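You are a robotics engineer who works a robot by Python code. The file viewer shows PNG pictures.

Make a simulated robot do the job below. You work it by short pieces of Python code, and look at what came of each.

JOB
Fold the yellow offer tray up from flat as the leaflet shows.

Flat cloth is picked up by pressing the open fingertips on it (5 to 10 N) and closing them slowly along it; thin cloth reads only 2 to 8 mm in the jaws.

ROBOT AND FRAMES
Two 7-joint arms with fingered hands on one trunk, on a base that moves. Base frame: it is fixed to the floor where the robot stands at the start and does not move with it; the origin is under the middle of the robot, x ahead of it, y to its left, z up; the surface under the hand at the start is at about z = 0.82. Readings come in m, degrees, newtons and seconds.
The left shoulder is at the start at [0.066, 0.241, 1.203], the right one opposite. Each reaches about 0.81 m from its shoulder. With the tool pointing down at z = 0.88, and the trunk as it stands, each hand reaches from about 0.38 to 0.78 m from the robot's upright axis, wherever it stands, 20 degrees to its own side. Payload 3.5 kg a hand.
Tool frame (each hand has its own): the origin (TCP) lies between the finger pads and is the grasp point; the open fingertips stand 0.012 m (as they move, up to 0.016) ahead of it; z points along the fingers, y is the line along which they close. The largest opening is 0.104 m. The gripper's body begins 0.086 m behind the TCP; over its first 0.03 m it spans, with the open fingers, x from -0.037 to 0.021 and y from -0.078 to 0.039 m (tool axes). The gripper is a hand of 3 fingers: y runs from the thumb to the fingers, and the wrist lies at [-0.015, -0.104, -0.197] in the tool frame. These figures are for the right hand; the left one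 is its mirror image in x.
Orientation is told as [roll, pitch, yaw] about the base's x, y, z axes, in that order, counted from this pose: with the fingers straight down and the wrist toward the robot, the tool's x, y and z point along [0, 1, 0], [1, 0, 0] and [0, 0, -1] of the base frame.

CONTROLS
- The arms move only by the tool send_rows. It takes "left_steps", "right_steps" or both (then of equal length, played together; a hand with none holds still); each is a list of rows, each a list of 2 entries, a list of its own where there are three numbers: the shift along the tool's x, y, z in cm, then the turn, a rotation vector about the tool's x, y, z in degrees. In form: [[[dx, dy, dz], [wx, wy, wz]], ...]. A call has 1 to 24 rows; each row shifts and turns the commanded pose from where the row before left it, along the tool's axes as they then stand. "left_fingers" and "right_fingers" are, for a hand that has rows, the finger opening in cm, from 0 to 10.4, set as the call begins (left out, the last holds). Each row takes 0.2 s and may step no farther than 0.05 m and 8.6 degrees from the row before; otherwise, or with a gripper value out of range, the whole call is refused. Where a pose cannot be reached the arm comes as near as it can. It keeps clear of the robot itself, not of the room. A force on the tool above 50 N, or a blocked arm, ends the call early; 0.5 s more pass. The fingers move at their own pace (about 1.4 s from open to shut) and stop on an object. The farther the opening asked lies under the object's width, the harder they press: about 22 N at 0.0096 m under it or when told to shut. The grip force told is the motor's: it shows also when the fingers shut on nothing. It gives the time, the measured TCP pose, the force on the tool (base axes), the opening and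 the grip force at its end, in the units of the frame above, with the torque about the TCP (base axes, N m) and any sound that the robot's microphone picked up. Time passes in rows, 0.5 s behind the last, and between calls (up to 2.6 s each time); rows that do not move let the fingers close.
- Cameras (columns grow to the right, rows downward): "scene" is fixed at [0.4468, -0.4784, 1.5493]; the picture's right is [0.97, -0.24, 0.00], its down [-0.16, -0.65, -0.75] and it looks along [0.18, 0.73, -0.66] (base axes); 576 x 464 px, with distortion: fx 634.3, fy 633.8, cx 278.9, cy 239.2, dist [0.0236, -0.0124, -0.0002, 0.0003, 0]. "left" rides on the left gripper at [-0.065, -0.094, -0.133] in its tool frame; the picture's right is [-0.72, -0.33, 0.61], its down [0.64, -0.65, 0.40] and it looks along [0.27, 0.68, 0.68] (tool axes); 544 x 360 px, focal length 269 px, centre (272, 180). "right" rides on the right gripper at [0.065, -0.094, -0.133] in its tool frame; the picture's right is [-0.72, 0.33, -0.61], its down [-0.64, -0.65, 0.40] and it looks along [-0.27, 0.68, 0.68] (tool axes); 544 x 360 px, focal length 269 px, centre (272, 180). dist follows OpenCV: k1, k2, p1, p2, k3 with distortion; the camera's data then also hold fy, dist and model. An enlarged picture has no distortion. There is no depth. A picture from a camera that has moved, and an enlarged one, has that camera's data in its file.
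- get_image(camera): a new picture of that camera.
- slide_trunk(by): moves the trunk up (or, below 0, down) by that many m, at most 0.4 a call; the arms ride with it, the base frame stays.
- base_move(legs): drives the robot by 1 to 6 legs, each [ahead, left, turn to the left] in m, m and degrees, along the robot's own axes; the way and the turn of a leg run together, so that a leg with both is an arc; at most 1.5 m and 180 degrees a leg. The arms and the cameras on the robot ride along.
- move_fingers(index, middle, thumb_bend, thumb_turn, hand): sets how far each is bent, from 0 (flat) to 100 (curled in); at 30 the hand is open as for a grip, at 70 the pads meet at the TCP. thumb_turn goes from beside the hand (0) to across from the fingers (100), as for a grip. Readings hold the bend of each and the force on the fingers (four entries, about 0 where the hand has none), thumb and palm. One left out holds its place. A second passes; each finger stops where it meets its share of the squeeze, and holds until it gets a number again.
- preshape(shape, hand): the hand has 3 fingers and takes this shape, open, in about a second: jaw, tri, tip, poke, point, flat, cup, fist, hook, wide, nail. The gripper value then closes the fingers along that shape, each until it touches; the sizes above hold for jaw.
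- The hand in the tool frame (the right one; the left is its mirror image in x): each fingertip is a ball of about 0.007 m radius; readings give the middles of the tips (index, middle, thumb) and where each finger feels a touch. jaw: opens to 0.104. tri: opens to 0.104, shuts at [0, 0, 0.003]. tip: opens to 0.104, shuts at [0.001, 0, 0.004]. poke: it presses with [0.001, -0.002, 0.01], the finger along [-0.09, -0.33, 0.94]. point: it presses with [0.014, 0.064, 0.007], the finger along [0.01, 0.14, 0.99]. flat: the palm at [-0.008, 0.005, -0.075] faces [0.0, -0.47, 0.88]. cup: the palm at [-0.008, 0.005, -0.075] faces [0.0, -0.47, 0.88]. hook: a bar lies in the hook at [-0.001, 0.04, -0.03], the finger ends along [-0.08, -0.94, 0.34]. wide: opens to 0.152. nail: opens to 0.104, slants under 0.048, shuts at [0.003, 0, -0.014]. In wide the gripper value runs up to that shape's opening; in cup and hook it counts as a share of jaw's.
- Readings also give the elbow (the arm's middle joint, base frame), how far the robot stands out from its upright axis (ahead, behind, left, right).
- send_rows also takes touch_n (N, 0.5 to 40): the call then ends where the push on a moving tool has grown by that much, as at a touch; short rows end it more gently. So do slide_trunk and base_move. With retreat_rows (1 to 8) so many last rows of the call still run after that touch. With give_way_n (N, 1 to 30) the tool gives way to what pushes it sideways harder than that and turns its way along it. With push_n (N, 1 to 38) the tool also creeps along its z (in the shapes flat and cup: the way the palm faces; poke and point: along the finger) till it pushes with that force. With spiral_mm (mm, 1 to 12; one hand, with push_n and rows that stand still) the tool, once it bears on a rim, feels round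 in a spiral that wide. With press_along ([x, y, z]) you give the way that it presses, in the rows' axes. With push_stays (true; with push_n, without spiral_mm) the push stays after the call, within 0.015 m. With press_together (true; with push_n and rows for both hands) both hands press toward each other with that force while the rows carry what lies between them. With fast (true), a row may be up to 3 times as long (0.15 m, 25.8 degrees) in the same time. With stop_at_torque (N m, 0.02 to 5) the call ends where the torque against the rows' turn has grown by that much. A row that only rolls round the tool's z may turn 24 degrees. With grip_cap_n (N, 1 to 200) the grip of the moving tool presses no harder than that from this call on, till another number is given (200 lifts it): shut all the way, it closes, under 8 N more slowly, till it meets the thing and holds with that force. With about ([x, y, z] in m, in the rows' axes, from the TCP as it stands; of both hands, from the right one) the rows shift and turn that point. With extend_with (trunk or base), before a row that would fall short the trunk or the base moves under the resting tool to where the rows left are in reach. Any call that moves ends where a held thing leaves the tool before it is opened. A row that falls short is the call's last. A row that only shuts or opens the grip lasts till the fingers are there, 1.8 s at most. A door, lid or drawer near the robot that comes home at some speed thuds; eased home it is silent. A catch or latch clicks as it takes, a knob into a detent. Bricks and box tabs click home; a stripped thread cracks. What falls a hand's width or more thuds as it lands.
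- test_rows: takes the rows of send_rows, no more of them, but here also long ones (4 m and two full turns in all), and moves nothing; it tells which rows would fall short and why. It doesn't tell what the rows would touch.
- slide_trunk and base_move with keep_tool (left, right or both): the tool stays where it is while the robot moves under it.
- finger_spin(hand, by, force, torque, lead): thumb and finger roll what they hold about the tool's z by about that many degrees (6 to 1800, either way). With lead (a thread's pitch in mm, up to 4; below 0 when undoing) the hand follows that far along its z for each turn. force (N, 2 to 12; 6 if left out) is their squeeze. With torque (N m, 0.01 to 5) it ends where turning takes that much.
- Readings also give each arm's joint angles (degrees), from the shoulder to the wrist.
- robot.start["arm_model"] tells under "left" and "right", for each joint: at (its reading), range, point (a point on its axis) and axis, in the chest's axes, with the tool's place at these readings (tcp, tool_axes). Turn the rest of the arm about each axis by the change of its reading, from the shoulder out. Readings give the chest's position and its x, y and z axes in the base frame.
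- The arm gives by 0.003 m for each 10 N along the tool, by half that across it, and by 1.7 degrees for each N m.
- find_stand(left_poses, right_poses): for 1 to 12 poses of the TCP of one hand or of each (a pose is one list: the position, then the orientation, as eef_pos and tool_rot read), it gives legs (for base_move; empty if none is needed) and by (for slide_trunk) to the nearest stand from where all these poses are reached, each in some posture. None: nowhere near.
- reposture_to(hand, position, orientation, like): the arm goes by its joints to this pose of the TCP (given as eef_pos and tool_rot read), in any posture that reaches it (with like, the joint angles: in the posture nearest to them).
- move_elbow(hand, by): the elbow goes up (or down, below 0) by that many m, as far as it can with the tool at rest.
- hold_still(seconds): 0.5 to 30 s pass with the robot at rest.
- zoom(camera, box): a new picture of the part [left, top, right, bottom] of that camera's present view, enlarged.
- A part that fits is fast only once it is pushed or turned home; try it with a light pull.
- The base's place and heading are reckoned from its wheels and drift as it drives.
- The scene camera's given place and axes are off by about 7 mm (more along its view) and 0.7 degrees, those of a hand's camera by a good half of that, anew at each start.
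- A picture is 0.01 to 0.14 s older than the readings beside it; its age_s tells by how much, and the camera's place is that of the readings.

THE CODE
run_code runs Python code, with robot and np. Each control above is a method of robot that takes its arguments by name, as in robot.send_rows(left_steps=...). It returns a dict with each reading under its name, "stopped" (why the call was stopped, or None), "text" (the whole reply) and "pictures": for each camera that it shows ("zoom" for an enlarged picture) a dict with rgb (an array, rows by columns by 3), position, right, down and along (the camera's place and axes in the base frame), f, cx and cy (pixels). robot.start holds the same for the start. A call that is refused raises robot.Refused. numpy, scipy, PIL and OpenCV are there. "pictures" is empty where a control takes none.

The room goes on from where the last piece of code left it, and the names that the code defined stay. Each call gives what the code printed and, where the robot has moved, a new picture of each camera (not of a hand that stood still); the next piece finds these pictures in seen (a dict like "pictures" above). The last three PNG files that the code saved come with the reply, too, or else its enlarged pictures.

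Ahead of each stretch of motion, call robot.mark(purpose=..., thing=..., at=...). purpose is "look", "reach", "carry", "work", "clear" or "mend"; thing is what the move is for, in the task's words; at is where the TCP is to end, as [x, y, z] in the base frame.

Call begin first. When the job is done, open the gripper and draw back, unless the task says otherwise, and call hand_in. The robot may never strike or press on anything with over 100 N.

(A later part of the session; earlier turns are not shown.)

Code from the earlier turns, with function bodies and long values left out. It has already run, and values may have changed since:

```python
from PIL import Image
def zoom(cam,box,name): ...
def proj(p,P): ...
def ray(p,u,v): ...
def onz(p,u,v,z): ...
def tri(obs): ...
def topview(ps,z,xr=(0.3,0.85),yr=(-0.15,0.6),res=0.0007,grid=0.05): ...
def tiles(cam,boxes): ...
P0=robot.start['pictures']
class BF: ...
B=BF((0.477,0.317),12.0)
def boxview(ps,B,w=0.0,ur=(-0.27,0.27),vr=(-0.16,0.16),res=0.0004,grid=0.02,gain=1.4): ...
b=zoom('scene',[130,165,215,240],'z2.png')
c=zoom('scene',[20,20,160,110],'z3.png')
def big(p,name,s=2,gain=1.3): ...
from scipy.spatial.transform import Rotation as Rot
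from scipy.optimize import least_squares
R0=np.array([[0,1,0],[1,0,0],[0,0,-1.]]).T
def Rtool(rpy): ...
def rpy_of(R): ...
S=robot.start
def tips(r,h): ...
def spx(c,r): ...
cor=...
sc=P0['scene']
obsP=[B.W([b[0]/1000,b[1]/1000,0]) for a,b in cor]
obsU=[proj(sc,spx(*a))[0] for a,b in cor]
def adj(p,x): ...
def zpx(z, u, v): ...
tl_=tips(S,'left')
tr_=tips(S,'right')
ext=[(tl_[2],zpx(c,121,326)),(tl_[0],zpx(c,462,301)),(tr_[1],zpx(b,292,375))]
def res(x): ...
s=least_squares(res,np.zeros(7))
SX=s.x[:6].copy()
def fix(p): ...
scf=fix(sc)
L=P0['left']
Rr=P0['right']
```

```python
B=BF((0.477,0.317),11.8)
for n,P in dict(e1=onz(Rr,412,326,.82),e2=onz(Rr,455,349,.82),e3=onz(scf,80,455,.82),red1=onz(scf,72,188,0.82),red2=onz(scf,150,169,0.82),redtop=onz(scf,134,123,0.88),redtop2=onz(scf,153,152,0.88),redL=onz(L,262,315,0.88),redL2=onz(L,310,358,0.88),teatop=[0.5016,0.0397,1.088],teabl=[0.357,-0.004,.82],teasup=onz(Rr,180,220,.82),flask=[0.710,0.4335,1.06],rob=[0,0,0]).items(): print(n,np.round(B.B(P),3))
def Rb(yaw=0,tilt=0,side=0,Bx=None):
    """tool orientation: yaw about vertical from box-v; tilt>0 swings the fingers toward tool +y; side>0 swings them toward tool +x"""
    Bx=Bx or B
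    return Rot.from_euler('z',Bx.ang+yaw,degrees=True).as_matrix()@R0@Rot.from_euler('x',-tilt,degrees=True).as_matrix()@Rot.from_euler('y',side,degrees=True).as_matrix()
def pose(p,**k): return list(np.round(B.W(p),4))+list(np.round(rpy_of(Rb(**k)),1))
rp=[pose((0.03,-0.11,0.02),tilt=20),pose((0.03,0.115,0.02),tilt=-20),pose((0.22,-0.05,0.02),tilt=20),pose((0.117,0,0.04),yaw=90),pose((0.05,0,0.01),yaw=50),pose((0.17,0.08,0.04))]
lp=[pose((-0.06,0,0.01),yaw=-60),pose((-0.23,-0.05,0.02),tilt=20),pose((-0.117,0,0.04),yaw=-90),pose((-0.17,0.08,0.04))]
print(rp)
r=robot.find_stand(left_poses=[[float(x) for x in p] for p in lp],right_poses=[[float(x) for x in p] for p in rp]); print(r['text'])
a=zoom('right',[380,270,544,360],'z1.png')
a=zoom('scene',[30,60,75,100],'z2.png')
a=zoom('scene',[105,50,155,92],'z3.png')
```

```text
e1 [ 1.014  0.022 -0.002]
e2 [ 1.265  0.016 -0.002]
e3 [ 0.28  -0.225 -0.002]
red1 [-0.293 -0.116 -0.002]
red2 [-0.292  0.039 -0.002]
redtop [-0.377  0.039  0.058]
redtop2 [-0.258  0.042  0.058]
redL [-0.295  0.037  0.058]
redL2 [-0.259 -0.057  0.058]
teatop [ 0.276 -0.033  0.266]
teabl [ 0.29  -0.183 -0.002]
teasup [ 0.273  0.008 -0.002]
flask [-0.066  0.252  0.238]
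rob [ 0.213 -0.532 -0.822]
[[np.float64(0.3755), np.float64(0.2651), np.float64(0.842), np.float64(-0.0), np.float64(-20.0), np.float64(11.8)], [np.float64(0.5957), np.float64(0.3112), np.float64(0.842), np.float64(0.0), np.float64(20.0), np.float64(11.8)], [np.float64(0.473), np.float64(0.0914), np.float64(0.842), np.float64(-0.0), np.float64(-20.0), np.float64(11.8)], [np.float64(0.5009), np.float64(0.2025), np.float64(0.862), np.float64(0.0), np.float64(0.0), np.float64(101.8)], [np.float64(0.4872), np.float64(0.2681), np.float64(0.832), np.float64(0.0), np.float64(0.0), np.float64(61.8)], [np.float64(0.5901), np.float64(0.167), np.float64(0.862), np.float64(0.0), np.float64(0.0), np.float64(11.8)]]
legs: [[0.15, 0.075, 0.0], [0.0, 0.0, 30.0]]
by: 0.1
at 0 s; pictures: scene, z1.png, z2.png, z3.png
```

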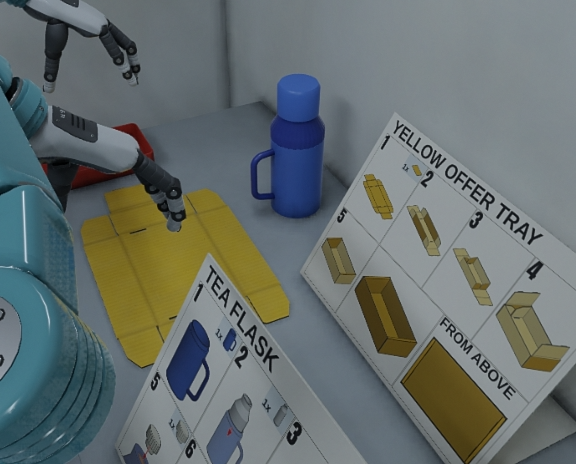

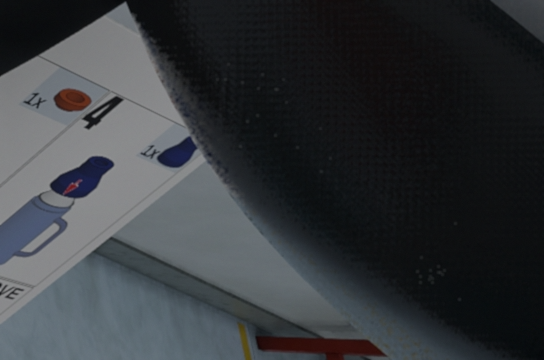

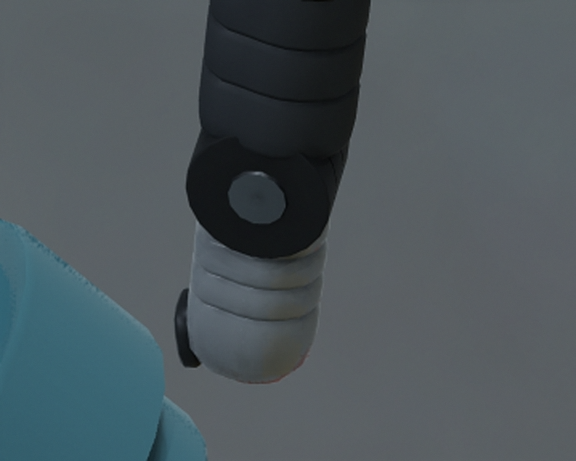

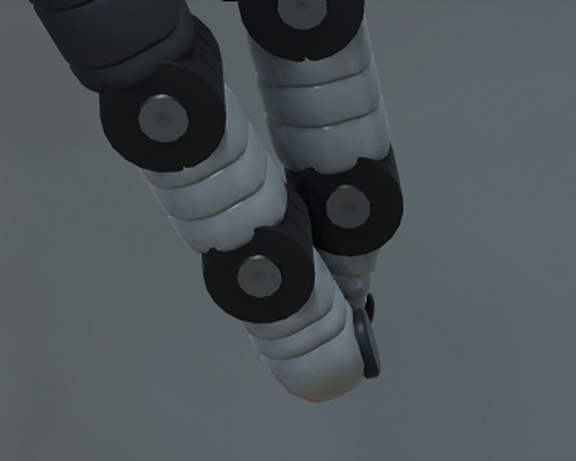

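```python
AM=S['arm_model']
def fk(h,q):
    m=AM[h]; R=np.eye(3); t=np.zeros(3); pts=[]
    for i in range(7):
        a=np.array(m['axis'][i]); a=a/np.linalg.norm(a); p=np.array(m['point'][i])
        pts.append(R@p+t)
        Ri=Rot.from_rotvec(a*np.radians(q[i]-m['at'][i])).as_matrix()
        t=R@(p-Ri@p)+t; R=R@Ri
    return R@np.array(m['tcp'])+t, R@np.array(m['tool_axes']).T, np.array(pts)
def chest(r): return np.array(r['chest position']),np.array(r['chest axes']).T
cp,cR=chest(S)
for h in('left','right'):
    p,R,pts=fk(h,S[h+'_joint angles']); print(cp+cR@p,S[h+'_eef_pos'],np.round(cp+pts@cR.T,3))
    print('wrist pts in tool',np.round((pts[4:]-p)@R,3), np.round(R.T@np.array(AM[h]['axis'][6]),2))
rng=np.random.default_rng(0)
def ik(h,P,R,ch,q0,marg=0):
    cp,cR=ch; Pc=cR.T@(np.array(P)-cp); Rc=cR.T@R; rg=np.array(AM[h]['range'])
    def f(q):
        p,Rq,_=fk(h,q); return np.r_[(p-Pc)*1000,Rot.from_matrix(Rq@Rc.T).as_rotvec()*200,(q-q0)*0.005]
    s=least_squares(f,np.clip(q0,rg[:,0]+marg+.1,rg[:,1]-marg-.1),bounds=(rg[:,0]+marg,rg[:,1]-marg),max_nfev=40)
    return s.x,np.linalg.norm(s.fun[:6])
def chest_at(u,v,hd,dz=0):
    P=B.W([u,v,0]); Rz=Rot.from_euler('z',hd,degrees=True).as_matrix()
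    return np.array([P[0],P[1],0])+Rz@np.array([0.044,0,1.2063+dz]), Rz@cR
RP=[((0.03,-0.11,0.02),dict(tilt=20)),((0.03,-0.03,0.06),dict(tilt=0)),((0.03,0.115,0.02),dict(tilt=-20)),((0.17,0.08,0.04),{}),((0.22,-0.05,0.02),dict(tilt=20)),((0.117,0,0.14),dict(yaw=45)),((0.117,0,0.04),dict(yaw=90)),((0.05,0,0.01),dict(yaw=50))]
LP=[((-0.06,0,0.01),dict(yaw=-60)),((-0.17,0.08,0.04),{}),((-0.23,-0.05,0.02),dict(tilt=20)),((-0.117,0,0.14),dict(yaw=-45)),((-0.117,0,0.04),dict(yaw=-90))]
import time; t0=time.time()
for st in [(0.02,-0.53,12,0),(0.02,-0.50,12,0),(0.02,-0.53,12,-0.05)]:
    ch=chest_at(*st); print(st)
    for h,PP in(('right',RP),('left',LP)):
        q=np.array(S[h+'_joint angles'])
        for p,k in PP:
            q,e=ik(h,B.W(p),Rb(**k),ch,q,3); el=ch[0]+ch[1]@fk(h,q)[2][3]
            print('  ',h,p,k,'err %.1f'%e,np.round(q),np.round(B.B(el),2))
print(time.time()-t0)
```

```text
[0.38862926 0.41457961 1.11756753] [0.3888, 0.4119, 1.1174] [[0.066 0.175 1.204]
 [0.066 0.242 1.204]
 [0.075 0.325 1.17 ]
 [0.12  0.524 1.109]
 [0.183 0.51  1.177]
 [0.284 0.429 1.315]
 [0.317 0.429 1.271]]
wrist pts in tool [[ 0.096 -0.205 -0.059]
 [ 0.015 -0.104 -0.197]
 [ 0.015 -0.071 -0.153]] [ 0.  -0.6 -0.8]
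[0.40717771 0.04498335 1.14328489] [0.408, 0.0433, 1.142] [[ 0.066 -0.172  1.204]
 [ 0.066 -0.239  1.204]
 [ 0.154 -0.246  1.221]
 [ 0.361 -0.235  1.27 ]
 [ 0.361 -0.146  1.298]
 [ 0.303  0.03   1.34 ]
 [ 0.336  0.03   1.297]]
wrist pts in tool [[-0.19  -0.047 -0.155]
 [-0.015 -0.104 -0.197]
 [-0.015 -0.071 -0.153]] [-0.   0.6  0.8]
(0.02, -0.53, 12, 0)
   right (0.03, -0.11, 0.02) {'tilt': 20} err 0.0 [  91.    2. -131.  116. -161.   96.  -44.] [ 0.25 -0.17  0.33]
   right (0.03, -0.03, 0.06) {'tilt': 0} err 0.0 [  96.   13. -112.  101. -135.   73.  -77.] [ 0.3  -0.17  0.36]
   right (0.03, 0.115, 0.02) {'tilt': -20} err 16.7 [  82.  -15.  -86.   11. -110.   59. -149.] [ 0.15 -0.19  0.31]
   right (0.17, 0.08, 0.04) {} err 0.0 [  80.   31.  -92.   84. -138.   60. -112.] [ 0.39 -0.2   0.3 ]
   right (0.22, -0.05, 0.02) {'tilt': 20} err 39.3 [ 107.   27. -144.  121. -161.   72.  -50.] [ 0.38 -0.19  0.41]
   right (0.117, 0, 0.14) {'yaw': 45} err 0.0 [ 121.   31. -131.  102.  -95.   24. -149.] [ 0.4  -0.21  0.47]
   right (0.117, 0, 0.04) {'yaw': 90} err 45.4 [ 106.   23. -144.   80. -161.  -27. -120.] [ 0.36 -0.18  0.4 ]
   right (0.05, 0, 0.01) {'yaw': 50} err 0.0 [ 108.   10. -144.   87. -133.    8. -106.] [ 0.29 -0.17  0.41]
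   left (-0.06, 0, 0.01) {'yaw': -60} err 0.0 [ 60.  30. -67.  85.  67. -54. -15.] [-0.35 -0.24  0.22]
   left (-0.17, 0.08, 0.04) {} err 0.0 [ 58.  31. -56.  85.  30. -69.  45.] [-0.35 -0.25  0.22]
   left (-0.23, -0.05, 0.02) {'tilt': 20} err 0.0 [ 26.  56. -52. 123.  -6. -58.  73.] [-0.46 -0.39  0.21]
   left (-0.117, 0, 0.14) {'yaw': -45} err 0.0 [ 68.  41. -59. 103.  66. -68.   8.] [-0.4  -0.25  0.28]
   left (-0.117, 0, 0.04) {'yaw': -90} err 0.0 [ 64.  31. -61.  72.  92. -72. -62.] [-0.35 -0.23  0.25]
(0.02, -0.5, 12, 0)
   right (0.03, -0.11, 0.02) {'tilt': 20} err 0.0 [  89.    0. -131.  120. -161.  102.  -42.] [ 0.24 -0.14  0.32]
   right (0.03, -0.03, 0.06) {'tilt': 0} err 0.0 [  96.   14. -113.  107. -137.   76.  -72.] [ 0.3  -0.14  0.36]
   right (0.03, 0.115, 0.02) {'tilt': -20} err 0.0 [  82.  -10.  -90.   23. -109.   64. -142.] [ 0.18 -0.15  0.31]
   right (0.17, 0.08, 0.04) {} err 0.0 [  93.   32. -112.   93. -136.   55.  -97.] [ 0.4  -0.17  0.35]
   right (0.22, -0.05, 0.02) {'tilt': 20} err 43.1 [ 107.   27. -144.  126. -161.   79.  -48.] [ 0.38 -0.16  0.4 ]
   right (0.117, 0, 0.14) {'yaw': 45} err 0.0 [ 131.   26. -144.  110. -107.   15. -128.] [ 0.38 -0.19  0.52]
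   right (0.117, 0, 0.04) {'yaw': 90} err 43.4 [ 108.   26. -144.   90. -161.  -20. -122.] [ 0.38 -0.16  0.41]
   right (0.05, 0, 0.01) {'yaw': 50} err 0.0 [ 107.   14. -139.   95. -142.   16. -102.] [ 0.32 -0.14  0.41]
   left (-0.06, 0, 0.01) {'yaw': -60} err 0.0 [ 54.  32. -62.  94.  61. -57. -10.] [-0.36 -0.23  0.21]
   left (-0.17, 0.08, 0.04) {} err 0.0 [ 52.  32. -51.  94.  27. -74.  46.] [-0.36 -0.24  0.2 ]
   left (-0.23, -0.05, 0.02) {'tilt': 20} err 0.0 [ 18.  57. -47. 128. -10. -60.  73.] [-0.46 -0.39  0.21]
   left (-0.117, 0, 0.14) {'yaw': -45} err 0.0 [ 64.  43. -55. 111.  63. -71.  12.] [-0.41 -0.23  0.26]
   left (-0.117, 0, 0.04) {'yaw': -90} err 0.0 [ 60.  35. -58.  82.  89. -71. -56.] [-0.37 -0.22  0.24]
(0.02, -0.53, 12, -0.05)
   right (0.03, -0.11, 0.02) {'tilt': 20} err 0.0 [  91.    8. -120.  123. -161.  102.  -54.] [ 0.28 -0.17  0.28]
   right (0.03, -0.03, 0.06) {'tilt': 0} err 0.0 [  92.   17.  -98.  104. -135.   83.  -87.] [ 0.32 -0.17  0.3 ]
   right (0.03, 0.115, 0.02) {'tilt': -20} err 9.8 [  87.  -16.  -81.   11. -113.   65. -150.] [ 0.15 -0.19  0.28]
   right (0.17, 0.08, 0.04) {} err 0.0 [  81.   33.  -83.   88. -136.   68. -117.] [ 0.4  -0.21  0.26]
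   right (0.22, -0.05, 0.02) {'tilt': 20} err 27.8 [ 115.   33. -144.  128. -161.   71.  -53.] [ 0.41 -0.21  0.39]
   right (0.117, 0, 0.14) {'yaw': 45} err 0.0 [ 125.   34. -126.  103.  -86.   31. -156.] [ 0.41 -0.22  0.44]
   right (0.117, 0, 0.04) {'yaw': 90} err 72.1 [ 119.   25. -144.  104. -109.    3. -169.] [ 0.37 -0.2   0.42]
   right (0.05, 0, 0.01) {'yaw': 50} err 0.0 [ 110.   18. -133.   92. -108.   18. -138.] [ 0.33 -0.17  0.37]
   left (-0.06, 0, 0.01) {'yaw': -60} err 0.0 [ 61.  30. -60.  90.  66. -62. -12.] [-0.35 -0.24  0.18]
   left (-0.17, 0.08, 0.04) {} err 0.0 [ 61.  31. -52.  89.  33. -77.  43.] [-0.36 -0.24  0.18]
   left (-0.23, -0.05, 0.02) {'tilt': 20} err 0.0 [ 26.  57. -45. 129.   2. -65.  66.] [-0.46 -0.39  0.17]
   left (-0.117, 0, 0.14) {'yaw': -45} err 0.0 [ 66.  36. -46. 104.  65. -81.   6.] [-0.38 -0.24  0.22]
   left (-0.117, 0, 0.04) {'yaw': -90} err 0.0 [ 63.  29. -48.  76.  86. -82. -56.] [-0.35 -0.23  0.19]
7.08993935585022
at 0 s; pictures: none, as the robot has not moved
```

```python
ch=chest_at(0.0,-0.51,11.8)
qm=np.array([60,35,-55,100,60,-70,10.])
for p,k in RP+[((0.03,0.115,0.02),dict(tilt=-10)),((0.06,0.115,0.02),dict(tilt=-30))]:
    q,e=ik('right',B.W(p),Rb(**k),ch,qm,3); el=ch[0]+ch[1]@fk('right',q)[2][3]
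    print(p,k,'err %.1f'%e,np.round(q),np.round(B.B(el),2))
q0=np.array(S['right_joint angles'])
for p,k in [((0.06,-0.12,0.22),dict(tilt=20)),((0.06,-0.10,0.30),dict(tilt=20,yaw=20)),((0.08,-0.03,0.22),dict(yaw=70))]:
    q1,e=ik('right',B.W(p),Rb(**k),ch,qm,3); print(p,k,e,np.round(q1))
    for s_ in np.linspace(0,1,9):
        P,R,pts=fk('right',q0+(q1-q0)*s_); print('   ',np.round(B.B(ch[0]+ch[1]@P),2),np.round(B.B(ch[0]+ch[1]@pts[5]),2),np.round(B.B(ch[0]+ch[1]@pts[3]),2))
```

```text
(0.03, -0.11, 0.02) {'tilt': 20} err 0.0 [ 28.  19. -72. 121. -29. -92.  70.] [ 0.31 -0.33  0.11]
(0.03, -0.03, 0.06) {'tilt': 0} err 0.0 [ 54.  16. -66. 108.  15. -96.  68.] [ 0.3  -0.22  0.19]
(0.03, 0.115, 0.02) {'tilt': -20} err 0.0 [ 78. -14. -56.  15.  40. -66.  29.] [ 0.15 -0.17  0.3 ]
(0.17, 0.08, 0.04) {} err 0.0 [ 54.  29. -53.  91.  26. -74.  47.] [ 0.37 -0.23  0.21]
(0.22, -0.05, 0.02) {'tilt': 20} err 0.0 [ 19.  50. -47. 126. -10. -64.  68.] [ 0.46 -0.38  0.18]
(0.117, 0, 0.14) {'yaw': 45} err 0.0 [ 63.  38. -53. 108.  60. -73.  12.] [ 0.41 -0.23  0.25]
(0.117, 0, 0.04) {'yaw': 90} err 0.0 [ 60.  31. -57.  79.  87. -72. -56.] [ 0.37 -0.22  0.23]
(0.05, 0, 0.01) {'yaw': 50} err 0.0 [ 54.  27. -62.  94.  49. -59.   6.] [ 0.35 -0.23  0.2 ]
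(0.03, 0.115, 0.02) {'tilt': -10} err 0.0 [ 66.  -1. -55.  50.  26. -72.  43.] [ 0.21 -0.18  0.24]
(0.06, 0.115, 0.02) {'tilt': -30} err 17.6 [ 80. -11. -52.  11.  44. -70.  22.] [ 0.16 -0.16  0.31]
(0.06, -0.12, 0.22) {'tilt': 20} 13.143185610880925 [ 118.   15. -108.  141.   50. -102.  127.]
    [-0.04 -0.1   0.32] [-0.03 -0.21  0.52] [ 0.24 -0.15  0.45]
    [-0.12 -0.2   0.29] [-0.02 -0.22  0.5 ] [ 0.24 -0.15  0.45]
    [-0.16 -0.3   0.32] [-0.02 -0.23  0.48] [ 0.25 -0.15  0.46]
    [-0.19 -0.34  0.37] [-0.01 -0.24  0.46] [ 0.26 -0.15  0.46]
    [-0.21 -0.31  0.4 ] [-0.   -0.24  0.44] [ 0.26 -0.16  0.47]
    [-0.21 -0.25  0.38] [ 0.01 -0.25  0.42] [ 0.27 -0.16  0.47]
    [-0.17 -0.18  0.33] [ 0.03 -0.26  0.4 ] [ 0.28 -0.16  0.47]
    [-0.08 -0.13  0.26] [ 0.04 -0.27  0.39] [ 0.29 -0.16  0.48]
    [ 0.05 -0.11  0.22] [ 0.06 -0.28  0.37] [ 0.29 -0.16  0.48]
(0.06, -0.1, 0.3) {'tilt': 20, 'yaw': 20} 10.266299438609419 [101.  36. -74. 141.  51. -93.  81.]
    [-0.04 -0.1   0.32] [-0.03 -0.21  0.52] [ 0.24 -0.15  0.45]
    [-0.11 -0.2   0.31] [-0.01 -0.21  0.51] [ 0.26 -0.15  0.44]
    [-0.15 -0.28  0.37] [ 0.01 -0.21  0.51] [ 0.28 -0.15  0.44]
    [-0.16 -0.31  0.45] [ 0.03 -0.21  0.5 ] [ 0.3  -0.15  0.43]
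    [-0.16 -0.27  0.52] [ 0.05 -0.21  0.49] [ 0.32 -0.16  0.43]
    [-0.15 -0.19  0.54] [ 0.07 -0.22  0.48] [ 0.34 -0.16  0.42]
    [-0.11 -0.11  0.48] [ 0.09 -0.22  0.47] [ 0.36 -0.17  0.42]
    [-0.04 -0.08  0.39] [ 0.11 -0.23  0.47] [ 0.38 -0.18  0.41]
    [ 0.06 -0.09  0.3 ] [ 0.12 -0.24  0.46] [ 0.39 -0.19  0.41]
(0.08, -0.03, 0.22) {'yaw': 70} 0.0003302529823389882 [ 73.  32. -50. 105.  80. -83.  -8.]
    [-0.04 -0.1   0.32] [-0.03 -0.21  0.52] [ 0.24 -0.15  0.45]
    [-0.11 -0.2   0.32] [-0.01 -0.18  0.52] [ 0.26 -0.15  0.43]
    [-0.15 -0.26  0.4 ] [ 0.02 -0.16  0.51] [ 0.27 -0.15  0.4 ]
    [-0.16 -0.24  0.52] [ 0.04 -0.13  0.5 ] [ 0.29 -0.15  0.38]
    [-0.13 -0.12  0.6 ] [ 0.07 -0.11  0.49] [ 0.31 -0.15  0.36]
    [-0.08  0.01  0.57] [ 0.09 -0.09  0.47] [ 0.33 -0.16  0.34]
    [-0.02  0.09  0.45] [ 0.12 -0.08  0.46] [ 0.35 -0.17  0.32]
    [0.03 0.07 0.31] [ 0.15 -0.06  0.44] [ 0.37 -0.18  0.3 ]
    [ 0.08 -0.03  0.22] [ 0.18 -0.05  0.42] [ 0.38 -0.2   0.29]
at 0 s; pictures: none, as the robot has not moved
```

```python
ch=chest_at(-0.02,-0.51,11.8)
def pathinfo(h,q0,q1,ch,n=15):
    Ps=np.array([ch[0]+ch[1]@fk(h,q0+(q1-q0)*s_)[0] for s_ in np.linspace(0,1,n)])
    a,b=Ps[0],Ps[-1]; t=np.clip((Ps-a)@(b-a)/((b-a)@(b-a)+1e-9),0,1)
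    dev=np.linalg.norm(Ps-(a+t[:,None]*(b-a)),axis=1).max()
    return dev,min(a[2],b[2])-Ps[:,2].min(),np.linalg.norm(np.diff(Ps,axis=0),axis=1).sum(),B.B(Ps)
out=[]
for p in [(0.03,-0.11,0.10),(0.0,-0.12,0.12),(0.03,-0.08,0.15)]:
  for k in [dict(tilt=20),dict(tilt=30,yaw=20),dict(tilt=30,yaw=45),dict(tilt=40,yaw=0)]:
    for seed in ([28,19,-72,121,-29,-92,70],[70,20,-80,110,20,-80,70],[100,20,-110,110,40,-60,100]):
        q1,e=ik('right',B.W(p),Rb(**k),ch,np.array(seed,float),3)
        if e<1:
            d=pathinfo('right',q0,q1,ch); out.append((round(d[0],3),round(d[1],3),round(d[2],2),p,k,np.round(q1)))
out.sort(key=lambda x:x[0])
for o in out[:20]: print(o)
```

```text
(np.float64(0.141), np.float64(0.0), np.float64(0.43), (0.03, -0.08, 0.15), {'tilt': 30, 'yaw': 45}, array([  96.,   50., -116.,  136.,   -6.,  -42.,   91.]))
(np.float64(0.146), np.float64(0.0), np.float64(0.43), (0.03, -0.11, 0.1), {'tilt': 30, 'yaw': 45}, array([  84.,   50., -117.,  136.,  -19.,  -45.,   93.]))
(np.float64(0.152), np.float64(0.0), np.float64(0.54), (0.03, -0.11, 0.1), {'tilt': 30, 'yaw': 45}, array([ 56.,  54., -85., 136.,  -5., -41.,  66.]))
(np.float64(0.157), np.float64(0.0), np.float64(0.59), (0.03, -0.11, 0.1), {'tilt': 30, 'yaw': 45}, array([ 46.,  53., -75., 136.,  -0., -41.,  57.]))
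(np.float64(0.158), np.float64(0.0), np.float64(0.59), (0.03, -0.08, 0.15), {'tilt': 30, 'yaw': 45}, array([ 64.,  53., -81., 136.,  11., -42.,  60.]))
(np.float64(0.17), np.float64(0.0), np.float64(0.46), (0.0, -0.12, 0.12), {'tilt': 30, 'yaw': 45}, array([  88.,   43., -118.,  139.,  -14.,  -54.,   94.]))
(np.float64(0.176), np.float64(0.0), np.float64(0.59), (0.0, -0.12, 0.12), {'tilt': 30, 'yaw': 45}, array([ 58.,  47., -86., 139.,  -3., -50.,  65.]))
(np.float64(0.177), np.float64(0.0), np.float64(0.7), (0.03, -0.08, 0.15), {'tilt': 30, 'yaw': 45}, array([ 47.,  50., -62., 136.,  19., -46.,  43.]))
(np.float64(0.184), np.float64(0.0), np.float64(0.65), (0.0, -0.12, 0.12), {'tilt': 30, 'yaw': 45}, array([ 46.,  46., -73., 139.,   2., -50.,  53.]))
(np.float64(0.196), np.float64(0.0), np.float64(0.69), (0.03, -0.11, 0.1), {'tilt': 30, 'yaw': 20}, array([ 55.,  39., -92., 139., -19., -82.,  80.]))
(np.float64(0.201), np.float64(0.0), np.float64(0.75), (0.03, -0.11, 0.1), {'tilt': 30, 'yaw': 20}, array([ 34.,  37., -72., 139., -21., -76.,  63.]))
(np.float64(0.207), np.float64(0.0), np.float64(0.73), (0.03, -0.08, 0.15), {'tilt': 30, 'yaw': 20}, array([ 62.,  39., -85., 141.,  -6., -83.,  76.]))
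(np.float64(0.208), np.float64(0.0), np.float64(0.62), (0.03, -0.08, 0.15), {'tilt': 30, 'yaw': 20}, array([  97.,   32., -119.,  141.,   -1.,  -85.,  107.]))
(np.float64(0.211), np.float64(0.0), np.float64(0.63), (0.03, -0.11, 0.1), {'tilt': 30, 'yaw': 20}, array([  83.,   32., -120.,  139.,  -14.,  -89.,  105.]))
(np.float64(0.218), np.float64(0.0), np.float64(0.78), (0.03, -0.11, 0.1), {'tilt': 40, 'yaw': 0}, array([ 29.,  24., -80., 131., -50., -93.,  71.]))
(np.float64(0.22), np.float64(0.0), np.float64(0.77), (0.03, -0.11, 0.1), {'tilt': 40, 'yaw': 0}, array([  40.,   25.,  -89.,  131.,  -45., -101.,   78.]))
(np.float64(0.225), np.float64(0.0), np.float64(0.73), (0.0, -0.12, 0.12), {'tilt': 30, 'yaw': 20}, array([ 57.,  31., -93., 140., -17., -90.,  79.]))
(np.float64(0.226), np.float64(0.0), np.float64(0.76), (0.03, -0.11, 0.1), {'tilt': 40, 'yaw': 0}, array([  53.,   24., -101.,  131.,  -38., -110.,   88.]))
(np.float64(0.226), np.float64(0.0), np.float64(0.84), (0.03, -0.08, 0.15), {'tilt': 30, 'yaw': 20}, array([ 37.,  32., -60., 141.,  -9., -80.,  54.]))
(np.float64(0.229), np.float64(0.0), np.float64(0.8), (0.0, -0.12, 0.12), {'tilt': 30, 'yaw': 20}, array([ 35.,  28., -72., 140., -22., -83.,  59.]))
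at 0 s; pictures: none, as the robot has not moved
```

```python
T=B.W([-0.02,-0.51,0])[:2]-np.array(S['robot x, y, heading'][:2]); print(T)
a=np.radians(11.7/2); leg=[float(T[0]*np.cos(a)+T[1]*np.sin(a)),float(-T[0]*np.sin(a)+T[1]*np.cos(a)),11.7]; print(leg)
robot.mark(purpose='reach',thing='yellow offer tray',at=[0.364,0.357,1.142])
r=robot.base_move(legs=[leg]); print(r['text'])
last=r
```

```text
[-0.02811229  0.23338436]
[-0.004178310467600834, 0.23503425845564835, 11.7]
t: 6.0
left_eef_pos: [0.3128, 0.6243, 1.1183]
left_tool_rot: [0.0, 0.0, 8.1]
left_contact_force: [-0.6, 0.6, -0.8]
left_wrist_torque: [-0.02, 0.0, -0.01]
left_gripper_width: 0.1036
left_grasp_force: 0.1
left_shape: jaw
left_bend: [30.0, 30.0, 30.0, 97.0]
left_finger forces: [0.1, 0.1, 0.1, 0.1, 0.0, 0.0]
left_fingertips: [[-0.0066, 0.0579, 0.0029], [0.0105, 0.0586, 0.0036], [-0.0009, -0.059, 0.0028]]
left_joint angles: [23.6, 67.0, 25.5, 127.5, 74.4, -105.3, 26.2]
left_elbow: [0.0297, 0.6992, 1.1127]
right_eef_pos: [0.3815, 0.2628, 1.142]
right_tool_rot: [0.0, 0.0, 7.9]
right_contact_force: [-0.6, -1.3, 0.0]
right_wrist_torque: [0.01, 0.0, -0.01]
right_gripper_width: 0.1039
right_grasp_force: 0.2
right_shape: jaw
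right_bend: [30.0, 30.0, 30.0, 97.0]
right_finger forces: [0.0, 0.1, 0.0, 0.1, 0.1, 0.0]
right_fingertips: [[0.0058, 0.0587, 0.003], [-0.0106, 0.0595, 0.004], [-0.0005, -0.0594, 0.0024]]
right_joint angles: [108.4, 4.4, -72.9, 109.1, -111.1, 111.2, -83.2]
right_elbow: [0.3762, -0.0219, 1.2695]
trunk travel left (down, up): [-0.3, 0.454]
robot x, y, heading: [-0.0139, 0.164, 8.0]
stands out: [0.483, 0.24, 0.596, 0.303]
chest position: [0.0309, 0.1682, 1.2062]
chest axes: [[0.9822, 0.1383, -0.1273], [-0.1395, 0.9902, 0.0], [0.1261, 0.0178, 0.9919]]
stops so far: 1
stopped in leg 1: the robot was blocked (the scanner: something stands in the base's way); the commanded pose is now the measured one
at 6 s; pictures: scene, right, left
```

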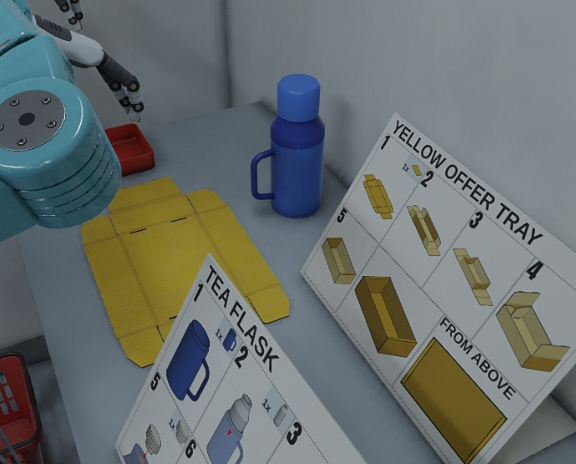

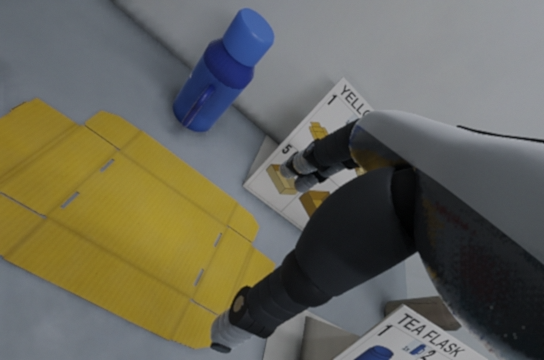

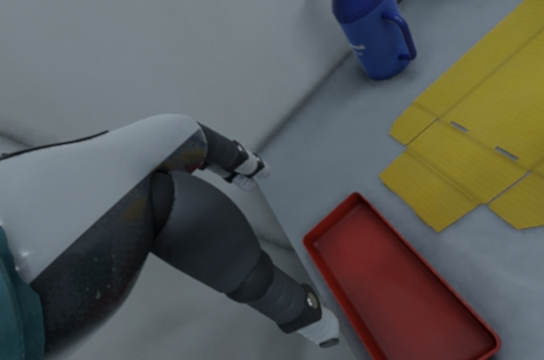

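```python
print(B.B([-0.0139,0.164,0]))
P1=dict(seen)
a=zoom('scene',[0,300,150,464],'z1.png')
s1=fix(P1['scene'])
for z in (0,0.1,0.2,0.3): print(z,np.round(B.B(onz(s1,20,355,z)),2),np.round(B.B(onz(s1,38,440,z)),2))
print('edge',B.B(onz(s1,20,235,.82)),B.B(onz(s1,80,455,.82)))
TR1=tiles('right',[(x,y,x+136,y+90) for x in (0,75,150) for y in (90,170,255)])
boxview([P1['right']]+TR1,B).save('tr.png')
TL1=tiles('left',[(x,y,x+136,y+90) for x in (290,408) for y in (0,80,160,250)])
boxview([P1['left']]+TL1,B,ur=(-0.46,0.08),vr=(-0.24,0.24),res=0.0005).save('tl.png')
```

```text
[ 0.0493796 -0.5118139 -0.822    ]
0 [-0.68 -0.36 -0.82] [-0.36 -0.36 -0.82]
0.1 [-0.59 -0.35 -0.72] [-0.29 -0.35 -0.72]
0.2 [-0.49 -0.34 -0.62] [-0.21 -0.34 -0.62]
0.3 [-0.4  -0.33 -0.52] [-0.14 -0.33 -0.52]
edge [-0.19099073 -0.22763205 -0.002     ] [ 0.28029641 -0.22545539 -0.002     ]
at 6 s; pictures: z1.png, tr.png, tl.png
```

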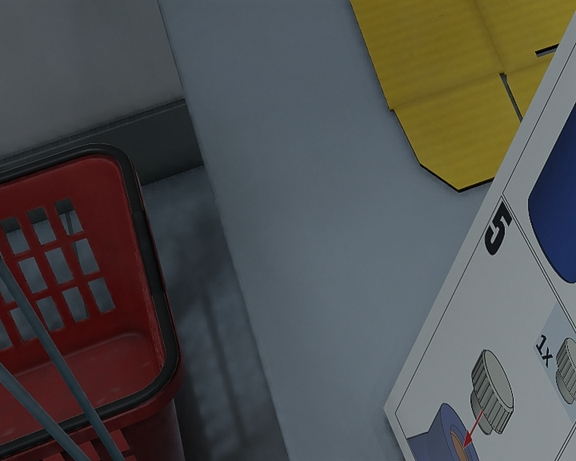

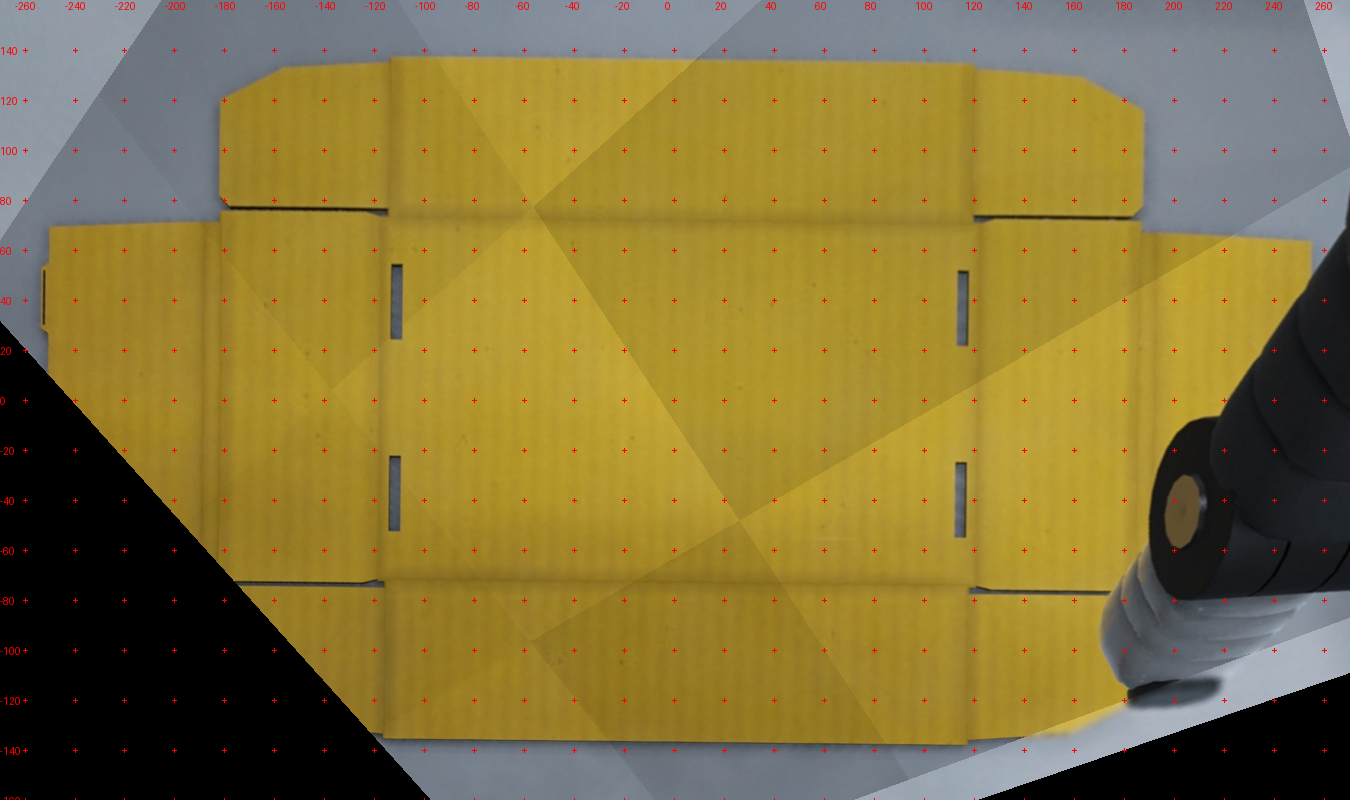

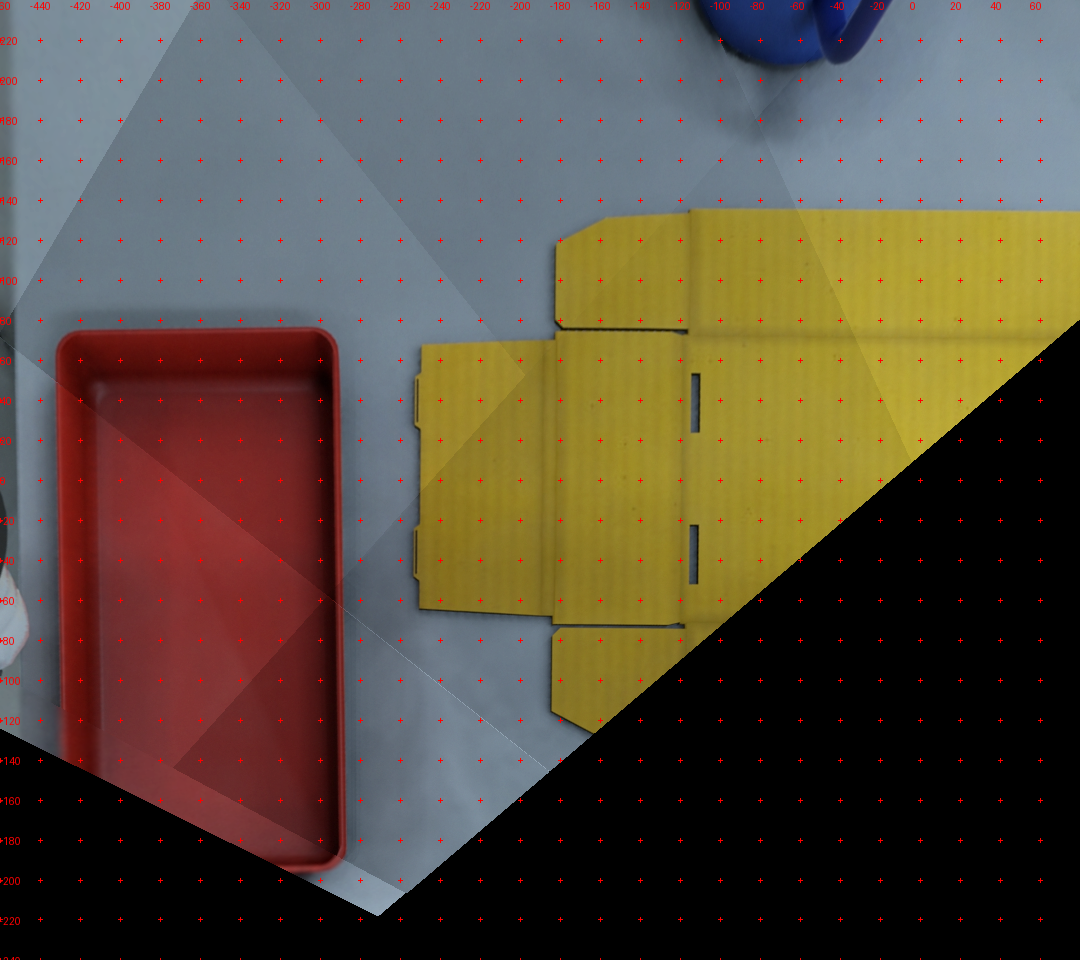

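```python
def brief(r,hs=('left','right')):
    print('t',r['t'],'stopped:',r['stopped'])
    for h in hs:
        R=B.R.T@Rtool(r[h+'_tool_rot'])
        print(h,'tcp',np.round(B.B(r[h+'_eef_pos'])*1000,1),'rot',r[h+'_tool_rot'],'F(box)',np.round(np.array(r[h+'_contact_force'])@B.R,1),'w',r[h+'_gripper_width'],'g',r[h+'_grasp_force'],r[h+'_shape'],'ff',r[h+'_finger forces'])
        print('   tips',np.round(B.B(tips(r,h))*1000,1).tolist(),'q',np.round(r[h+'_joint angles']).tolist(),'elb',np.round(B.B(r[h+'_elbow']),2))
    known=('t:','left_','right_','trunk travel','robot x','stands out','chest ')
    for l in r['text'].split('\n'):
        if not l.startswith(known) or 'touch' in l or 'mean' in l: print('   |',l)
robot.mark(purpose='reach',thing='near long wall of the tray',at=[float(x) for x in B.W((0.06,-0.09,0.13))])
r=robot.preshape(shape='nail',hand='right'); last=r
print(r['right_fingertips'],r['right_bend'],r['right_gripper_width'])
ch=chest(r); q0=np.array(r['right_joint angles'])
for p,k in [((0.06,-0.09,0.13),dict(tilt=30,yaw=40)),((0.06,-0.09,0.13),dict(tilt=25,yaw=30)),((0.06,-0.10,0.11),dict(tilt=25,yaw=25))]:
  for seed in ([40,40,-75,130,-10,-60,60],[70,40,-100,130,-10,-60,80]):
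    q1,e=ik('right',B.W(p),Rb(**k),ch,np.array(seed,float),3); d=pathinfo('right',q0,q1,ch,9)
    print(p,k,round(e,1),np.round(q1),np.round(d[:3],3),'elbow',np.round(B.B(ch[0]+ch[1]@fk('right',q1)[2][3]),2)); 
print(np.round(d[3],2))
```

```text
[[0.0004, 0.0583, 0.0021], [-0.0089, -0.0033, -0.0425], [-0.0005, -0.0594, 0.0024]] [31.0, 90.0, 30.0, 97.0] 0.0978
(0.06, -0.09, 0.13) {'tilt': 30, 'yaw': 40} 0.0 [ 52.  36. -74. 132.   5. -55.  54.] [0.198 0.    0.684] elbow [ 0.46 -0.28  0.2 ]
(0.06, -0.09, 0.13) {'tilt': 30, 'yaw': 40} 0.0 [ 76.  37. -99. 132.  -2. -54.  78.] [0.184 0.    0.561] elbow [ 0.47 -0.24  0.28]
(0.06, -0.09, 0.13) {'tilt': 25, 'yaw': 30} 0.0 [ 51.  28. -72. 132.   3. -73.  55.] [0.225 0.    0.782] elbow [ 0.43 -0.27  0.19]
(0.06, -0.09, 0.13) {'tilt': 25, 'yaw': 30} 0.0 [ 75.  31. -96. 132.   4. -72.  79.] [0.211 0.    0.665] elbow [ 0.44 -0.22  0.27]
(0.06, -0.1, 0.11) {'tilt': 25, 'yaw': 25} 0.0 [ 45.  26. -74. 132.  -6. -77.  58.] [0.228 0.    0.791] elbow [ 0.41 -0.29  0.16]
(0.06, -0.1, 0.11) {'tilt': 25, 'yaw': 25} 0.0 [ 69.  28. -96. 132.  -2. -79.  81.] [0.219 0.    0.69 ] elbow [ 0.43 -0.23  0.25]
[[ 0.03 -0.1   0.32]
 [-0.03 -0.17  0.28]
 [-0.09 -0.23  0.29]
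 [-0.12 -0.26  0.33]
 [-0.13 -0.24  0.37]
 [-0.11 -0.18  0.36]
 [-0.08 -0.11  0.31]
 [-0.02 -0.08  0.21]
 [ 0.06 -0.1   0.11]]
at 7 s; pictures: scene, right
```

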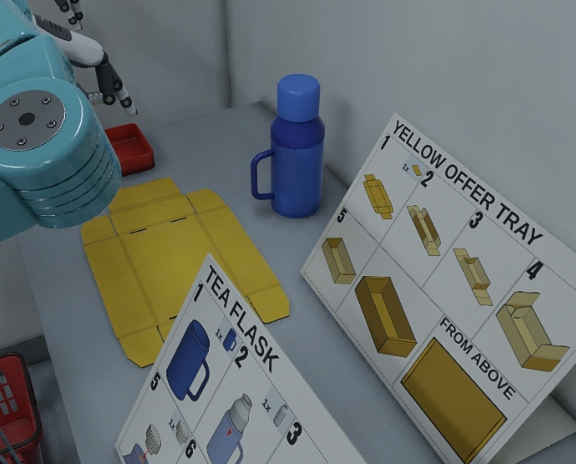

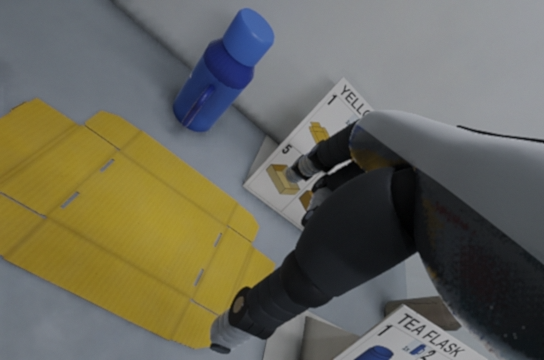

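```python
def fl(a): return [float(x) for x in a]
robot.mark(purpose='reach',thing='near long wall of the tray',at=fl(B.W((0.05,-0.09,0.13))))
try:
    r=robot.reposture_to(hand='right',position=fl(B.W((0.05,-0.09,0.13))),orientation=fl(rpy_of(Rb(tilt=30,yaw=42))),like=[60,37,-83,132,3,-55,62]); last=r; brief(r)
except robot.Refused as e: print('refused',e)
```

```text
t 11.9 stopped: None
left tcp [-334.5  -97.9  296.2] rot [0.0, 0.0, 8.1] F(box) [-0.1  0.1 -0.3] w 0.1036 g 0.0 jaw ff [0.0, 0.0, 0.1, 0.0, 0.0, 0.1]
   tips [[-324.2, -40.5, 293.3], [-341.2, -38.7, 292.6], [-337.4, -156.8, 293.4]] q [24.0, 67.0, 26.0, 128.0, 74.0, -105.0, 26.0] elb [-0.47 -0.36  0.29]
right tcp [ 50.3 -90.3 129.3] rot [0.0, -30.3, 53.7] F(box) [0.2 0.2 0.6] w 0.0977 g 0.1 nail ff [0.1, 0.0, 0.0, 0.0, 0.0, 0.0]
   tips [[15.7, -52.3, 156.9], [75.7, -104.9, 168.0], [83.8, -128.4, 97.7]] q [57.0, 36.0, -79.0, 130.0, 4.0, -53.0, 57.0] elb [ 0.46 -0.27  0.22]
   | stops so far: 1
at 12 s; pictures: scene, right
```

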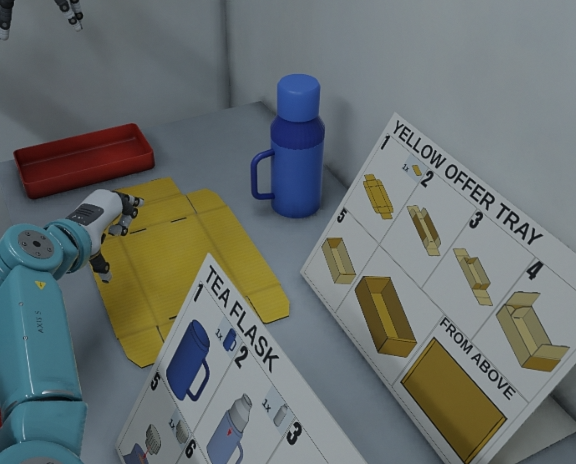

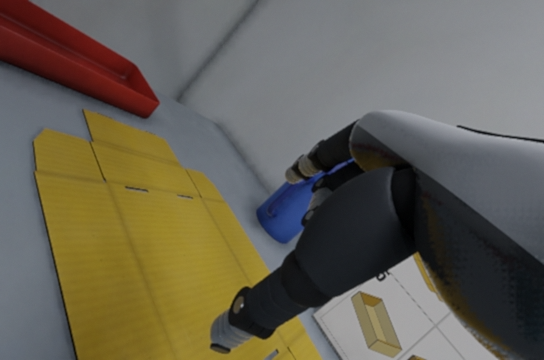

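```python
from scipy.spatial.transform import Slerp
CMD={}
def sync(r,h): CMD[h]=(np.array(r[h+'_eef_pos'],float),Rtool(r[h+'_tool_rot']))
def rows_from(h,poses,start=None):
    p,R=start or CMD[h]; rows=[]
    for P,Q in poses:
        d=R.T@(np.asarray(P)-p); w=Rot.from_matrix(R.T@Q).as_rotvec(degrees=True)
        rows.append([fl(np.round(d*100,4)),fl(np.round(w,4))]); p,R=np.asarray(P),Q
    return rows
def path(h,wps,n=None,step=0.035,ang=7.0,smooth=True,start=None):
    """wps: list of (P,R); one flowing path through them, resampled evenly"""
    from scipy.interpolate import PchipInterpolator
    W=[start or CMD[h]]+list(wps)
    c=[max(np.linalg.norm(b[0]-a[0])/step,np.degrees(Rot.from_matrix(a[1].T@b[1]).magnitude())/ang,1e-3) for a,b in zip(W,W[1:])]
    t=np.r_[0,np.cumsum(c)]
    n=n or max(1,int(np.ceil(t[-1])))
    ts=np.linspace(0,t[-1],n+1)[1:]; ts[-1]=t[-1]
    Ps=np.array([w[0] for w in W])
    Pi=PchipInterpolator(t,Ps)(ts) if (smooth and len(W)>2) else np.stack([np.interp(ts,t,Ps[:,i]) for i in range(3)],1)
    Ri=Slerp(t,Rot.from_matrix([w[1] for w in W]))(ts).as_matrix()
    return list(zip(Pi,Ri))
def go(left=None,right=None,lf=None,rf=None,test=False,quiet=False,**kw):
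    global last
    a={}; n=max(len(left or []),len(right or []))
    for h,ps,f in(('left',left,lf),('right',right,rf)):
        if ps:
            ps=list(ps)+[ps[-1]]*(n-len(ps)); a[h+'_steps']=rows_from(h,ps)
            if f is not None and not test: a[h+'_fingers']=f
    if test:
        r=robot.test_rows(**a); print(r['text']); return r
    r=robot.send_rows(**a,**kw); last=r
    for h,ps in(('left',left),('right',right)):
        if ps:
            if r['stopped'] or any(k in kw for k in('push_n','give_way_n')): sync(r,h)
            else: CMD[h]=(np.asarray(ps[-1][0]),ps[-1][1])
    if not quiet: brief(r)
    return r
def PW(p,**k): return (B.W(p),Rb(**k))
sync(last,'left'); sync(last,'right')
lp=path('left',[PW((-0.14,-0.02,0.14),yaw=-60),PW((-0.065,0,0.03),yaw=-90)],n=14)
rp=path('right',[PW((0.06,-0.115,0.05),tilt=15)],n=14)
go(lp,rp,test=True)
```

```text
every row is in reach
left fingertips at the last pose, as now bent (base frame): [[0.469, 0.324, 0.848], [0.486, 0.326, 0.847], [0.451, 0.439, 0.849]]
right fingertips at the last pose, as now bent (base frame): [[0.432, 0.247, 0.886], [0.363, 0.223, 0.917], [0.321, 0.223, 0.856]]
at 15 s; pictures: scene
```

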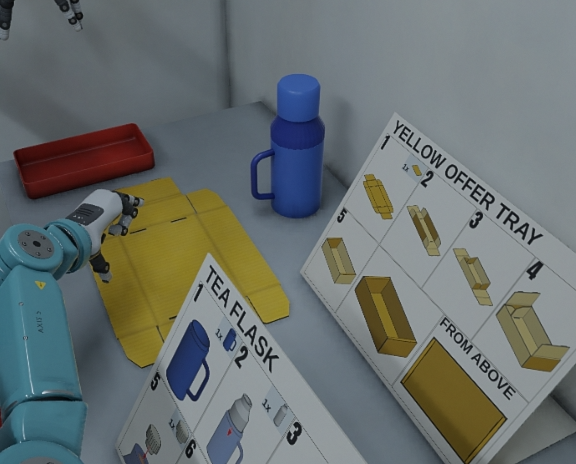

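```python
robot.mark(purpose='reach',thing='tray floor and near long wall',at=fl(rp[-1][0]))
r=go(lp,rp,lf=4.5,rf=3.6)
print(r['right_fingertips'],r['right_bend'],r['left_fingertips'])
a=zoom('right',[190,170,400,310],'z1.png')
```

```text
t 18.7 stopped: None
left tcp [-66.8  -0.5  29.2] rot [0.1, -0.2, -78.2] F(box) [-1.1  0.4  0.9] w 0.0451 g 0.0 jaw ff [0.0, 0.0, 0.0, 0.0, 0.1, 0.0]
   tips [[-37.3, -6.7, 25.8], [-36.3, 10.9, 25.6], [-98.1, -0.3, 25.9]] q [48.0, 30.0, -39.0, 83.0, 77.0, -80.0, -56.0] elb [-0.31 -0.23  0.19]
right tcp [  60.8 -115.4   50.2] rot [0.0, -15.1, 12.1] F(box) [0.  0.  0.2] w 0.0365 g 0.0 nail ff [0.0, 0.0, 0.0, 0.0, 0.0, 0.1]
   tips [[59.4, -93.6, 69.8], [70.1, -132.0, 94.9], [59.1, -144.7, 57.7]] q [43.0, 13.0, -80.0, 120.0, -14.0, -102.0, 74.0] elb [ 0.35 -0.29  0.14]
   | left joints allow a turn about the tool's z of: [120.0, -160.0]
   | right joints allow a turn about the tool's z of: [40.0, -280.0]
   | stops so far: 1
[[0.0013, 0.0261, -0.0133], [-0.0092, -0.0045, -0.0475], [0.0018, -0.0264, -0.0149]] [66.0, 93.0, 47.0, 100.0] [[-0.0062, 0.0295, 0.0035], [0.0114, 0.0305, 0.0037], [0.0002, -0.0313, 0.0032]]
at 19 s; pictures: scene, right, left, z1.png
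```

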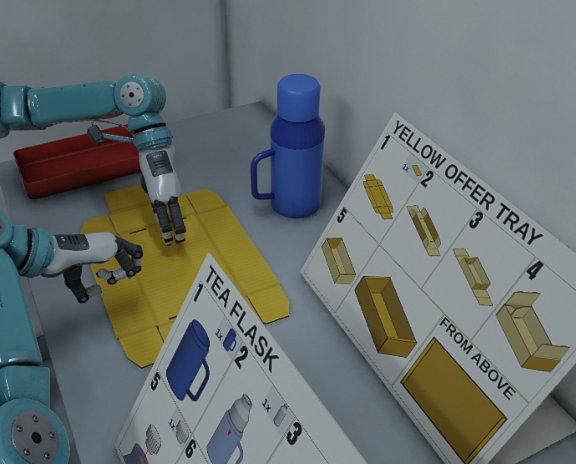

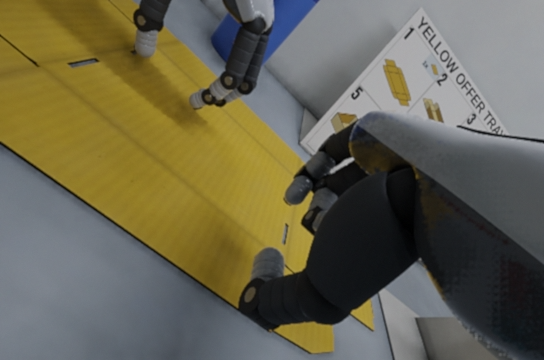

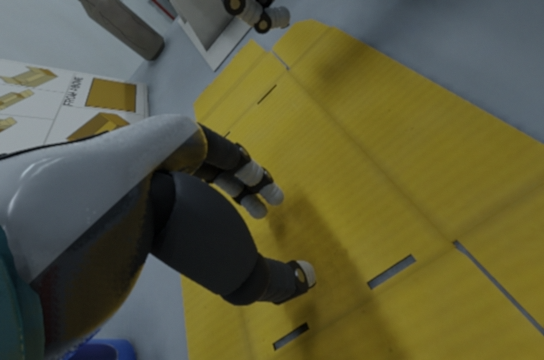

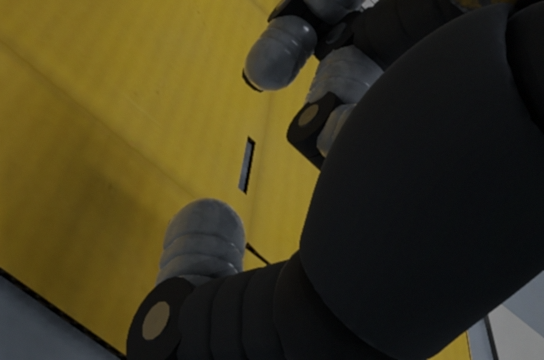

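```python
P2=dict(seen); r2=last
za=zoom('scene',[60,235,150,310],'z1.png')
zb=zoom('left',[215,0,305,60],'z2.png')
zc=zoom('scene',[70,275,110,307],'z3.png')
for z in (fix(za),zb,fix(zc)): print(np.round(proj(z,tips(r2,'right'))[0],1), z['f'], proj(z,tips(r2,'right'))[1])
```

```text
[[423.2 232.1]
 [258.9 232.5]
 [222.7 330.2]] 3899.8 [0.94997726 0.91356573 0.94119368]
[[ 383.3   97.6]
 [ 463.3 -375.5]
 [ 744.6 -157.2]] 1613.8 [0.20378848 0.18388847 0.19807768]
[[820.  -31.3]
 [435.4 -30.4]
 [350.5 198.4]] 9130.1 [0.94997726 0.91356573 0.94119368]
at 19 s; pictures: z1.png, z2.png, z3.png
```

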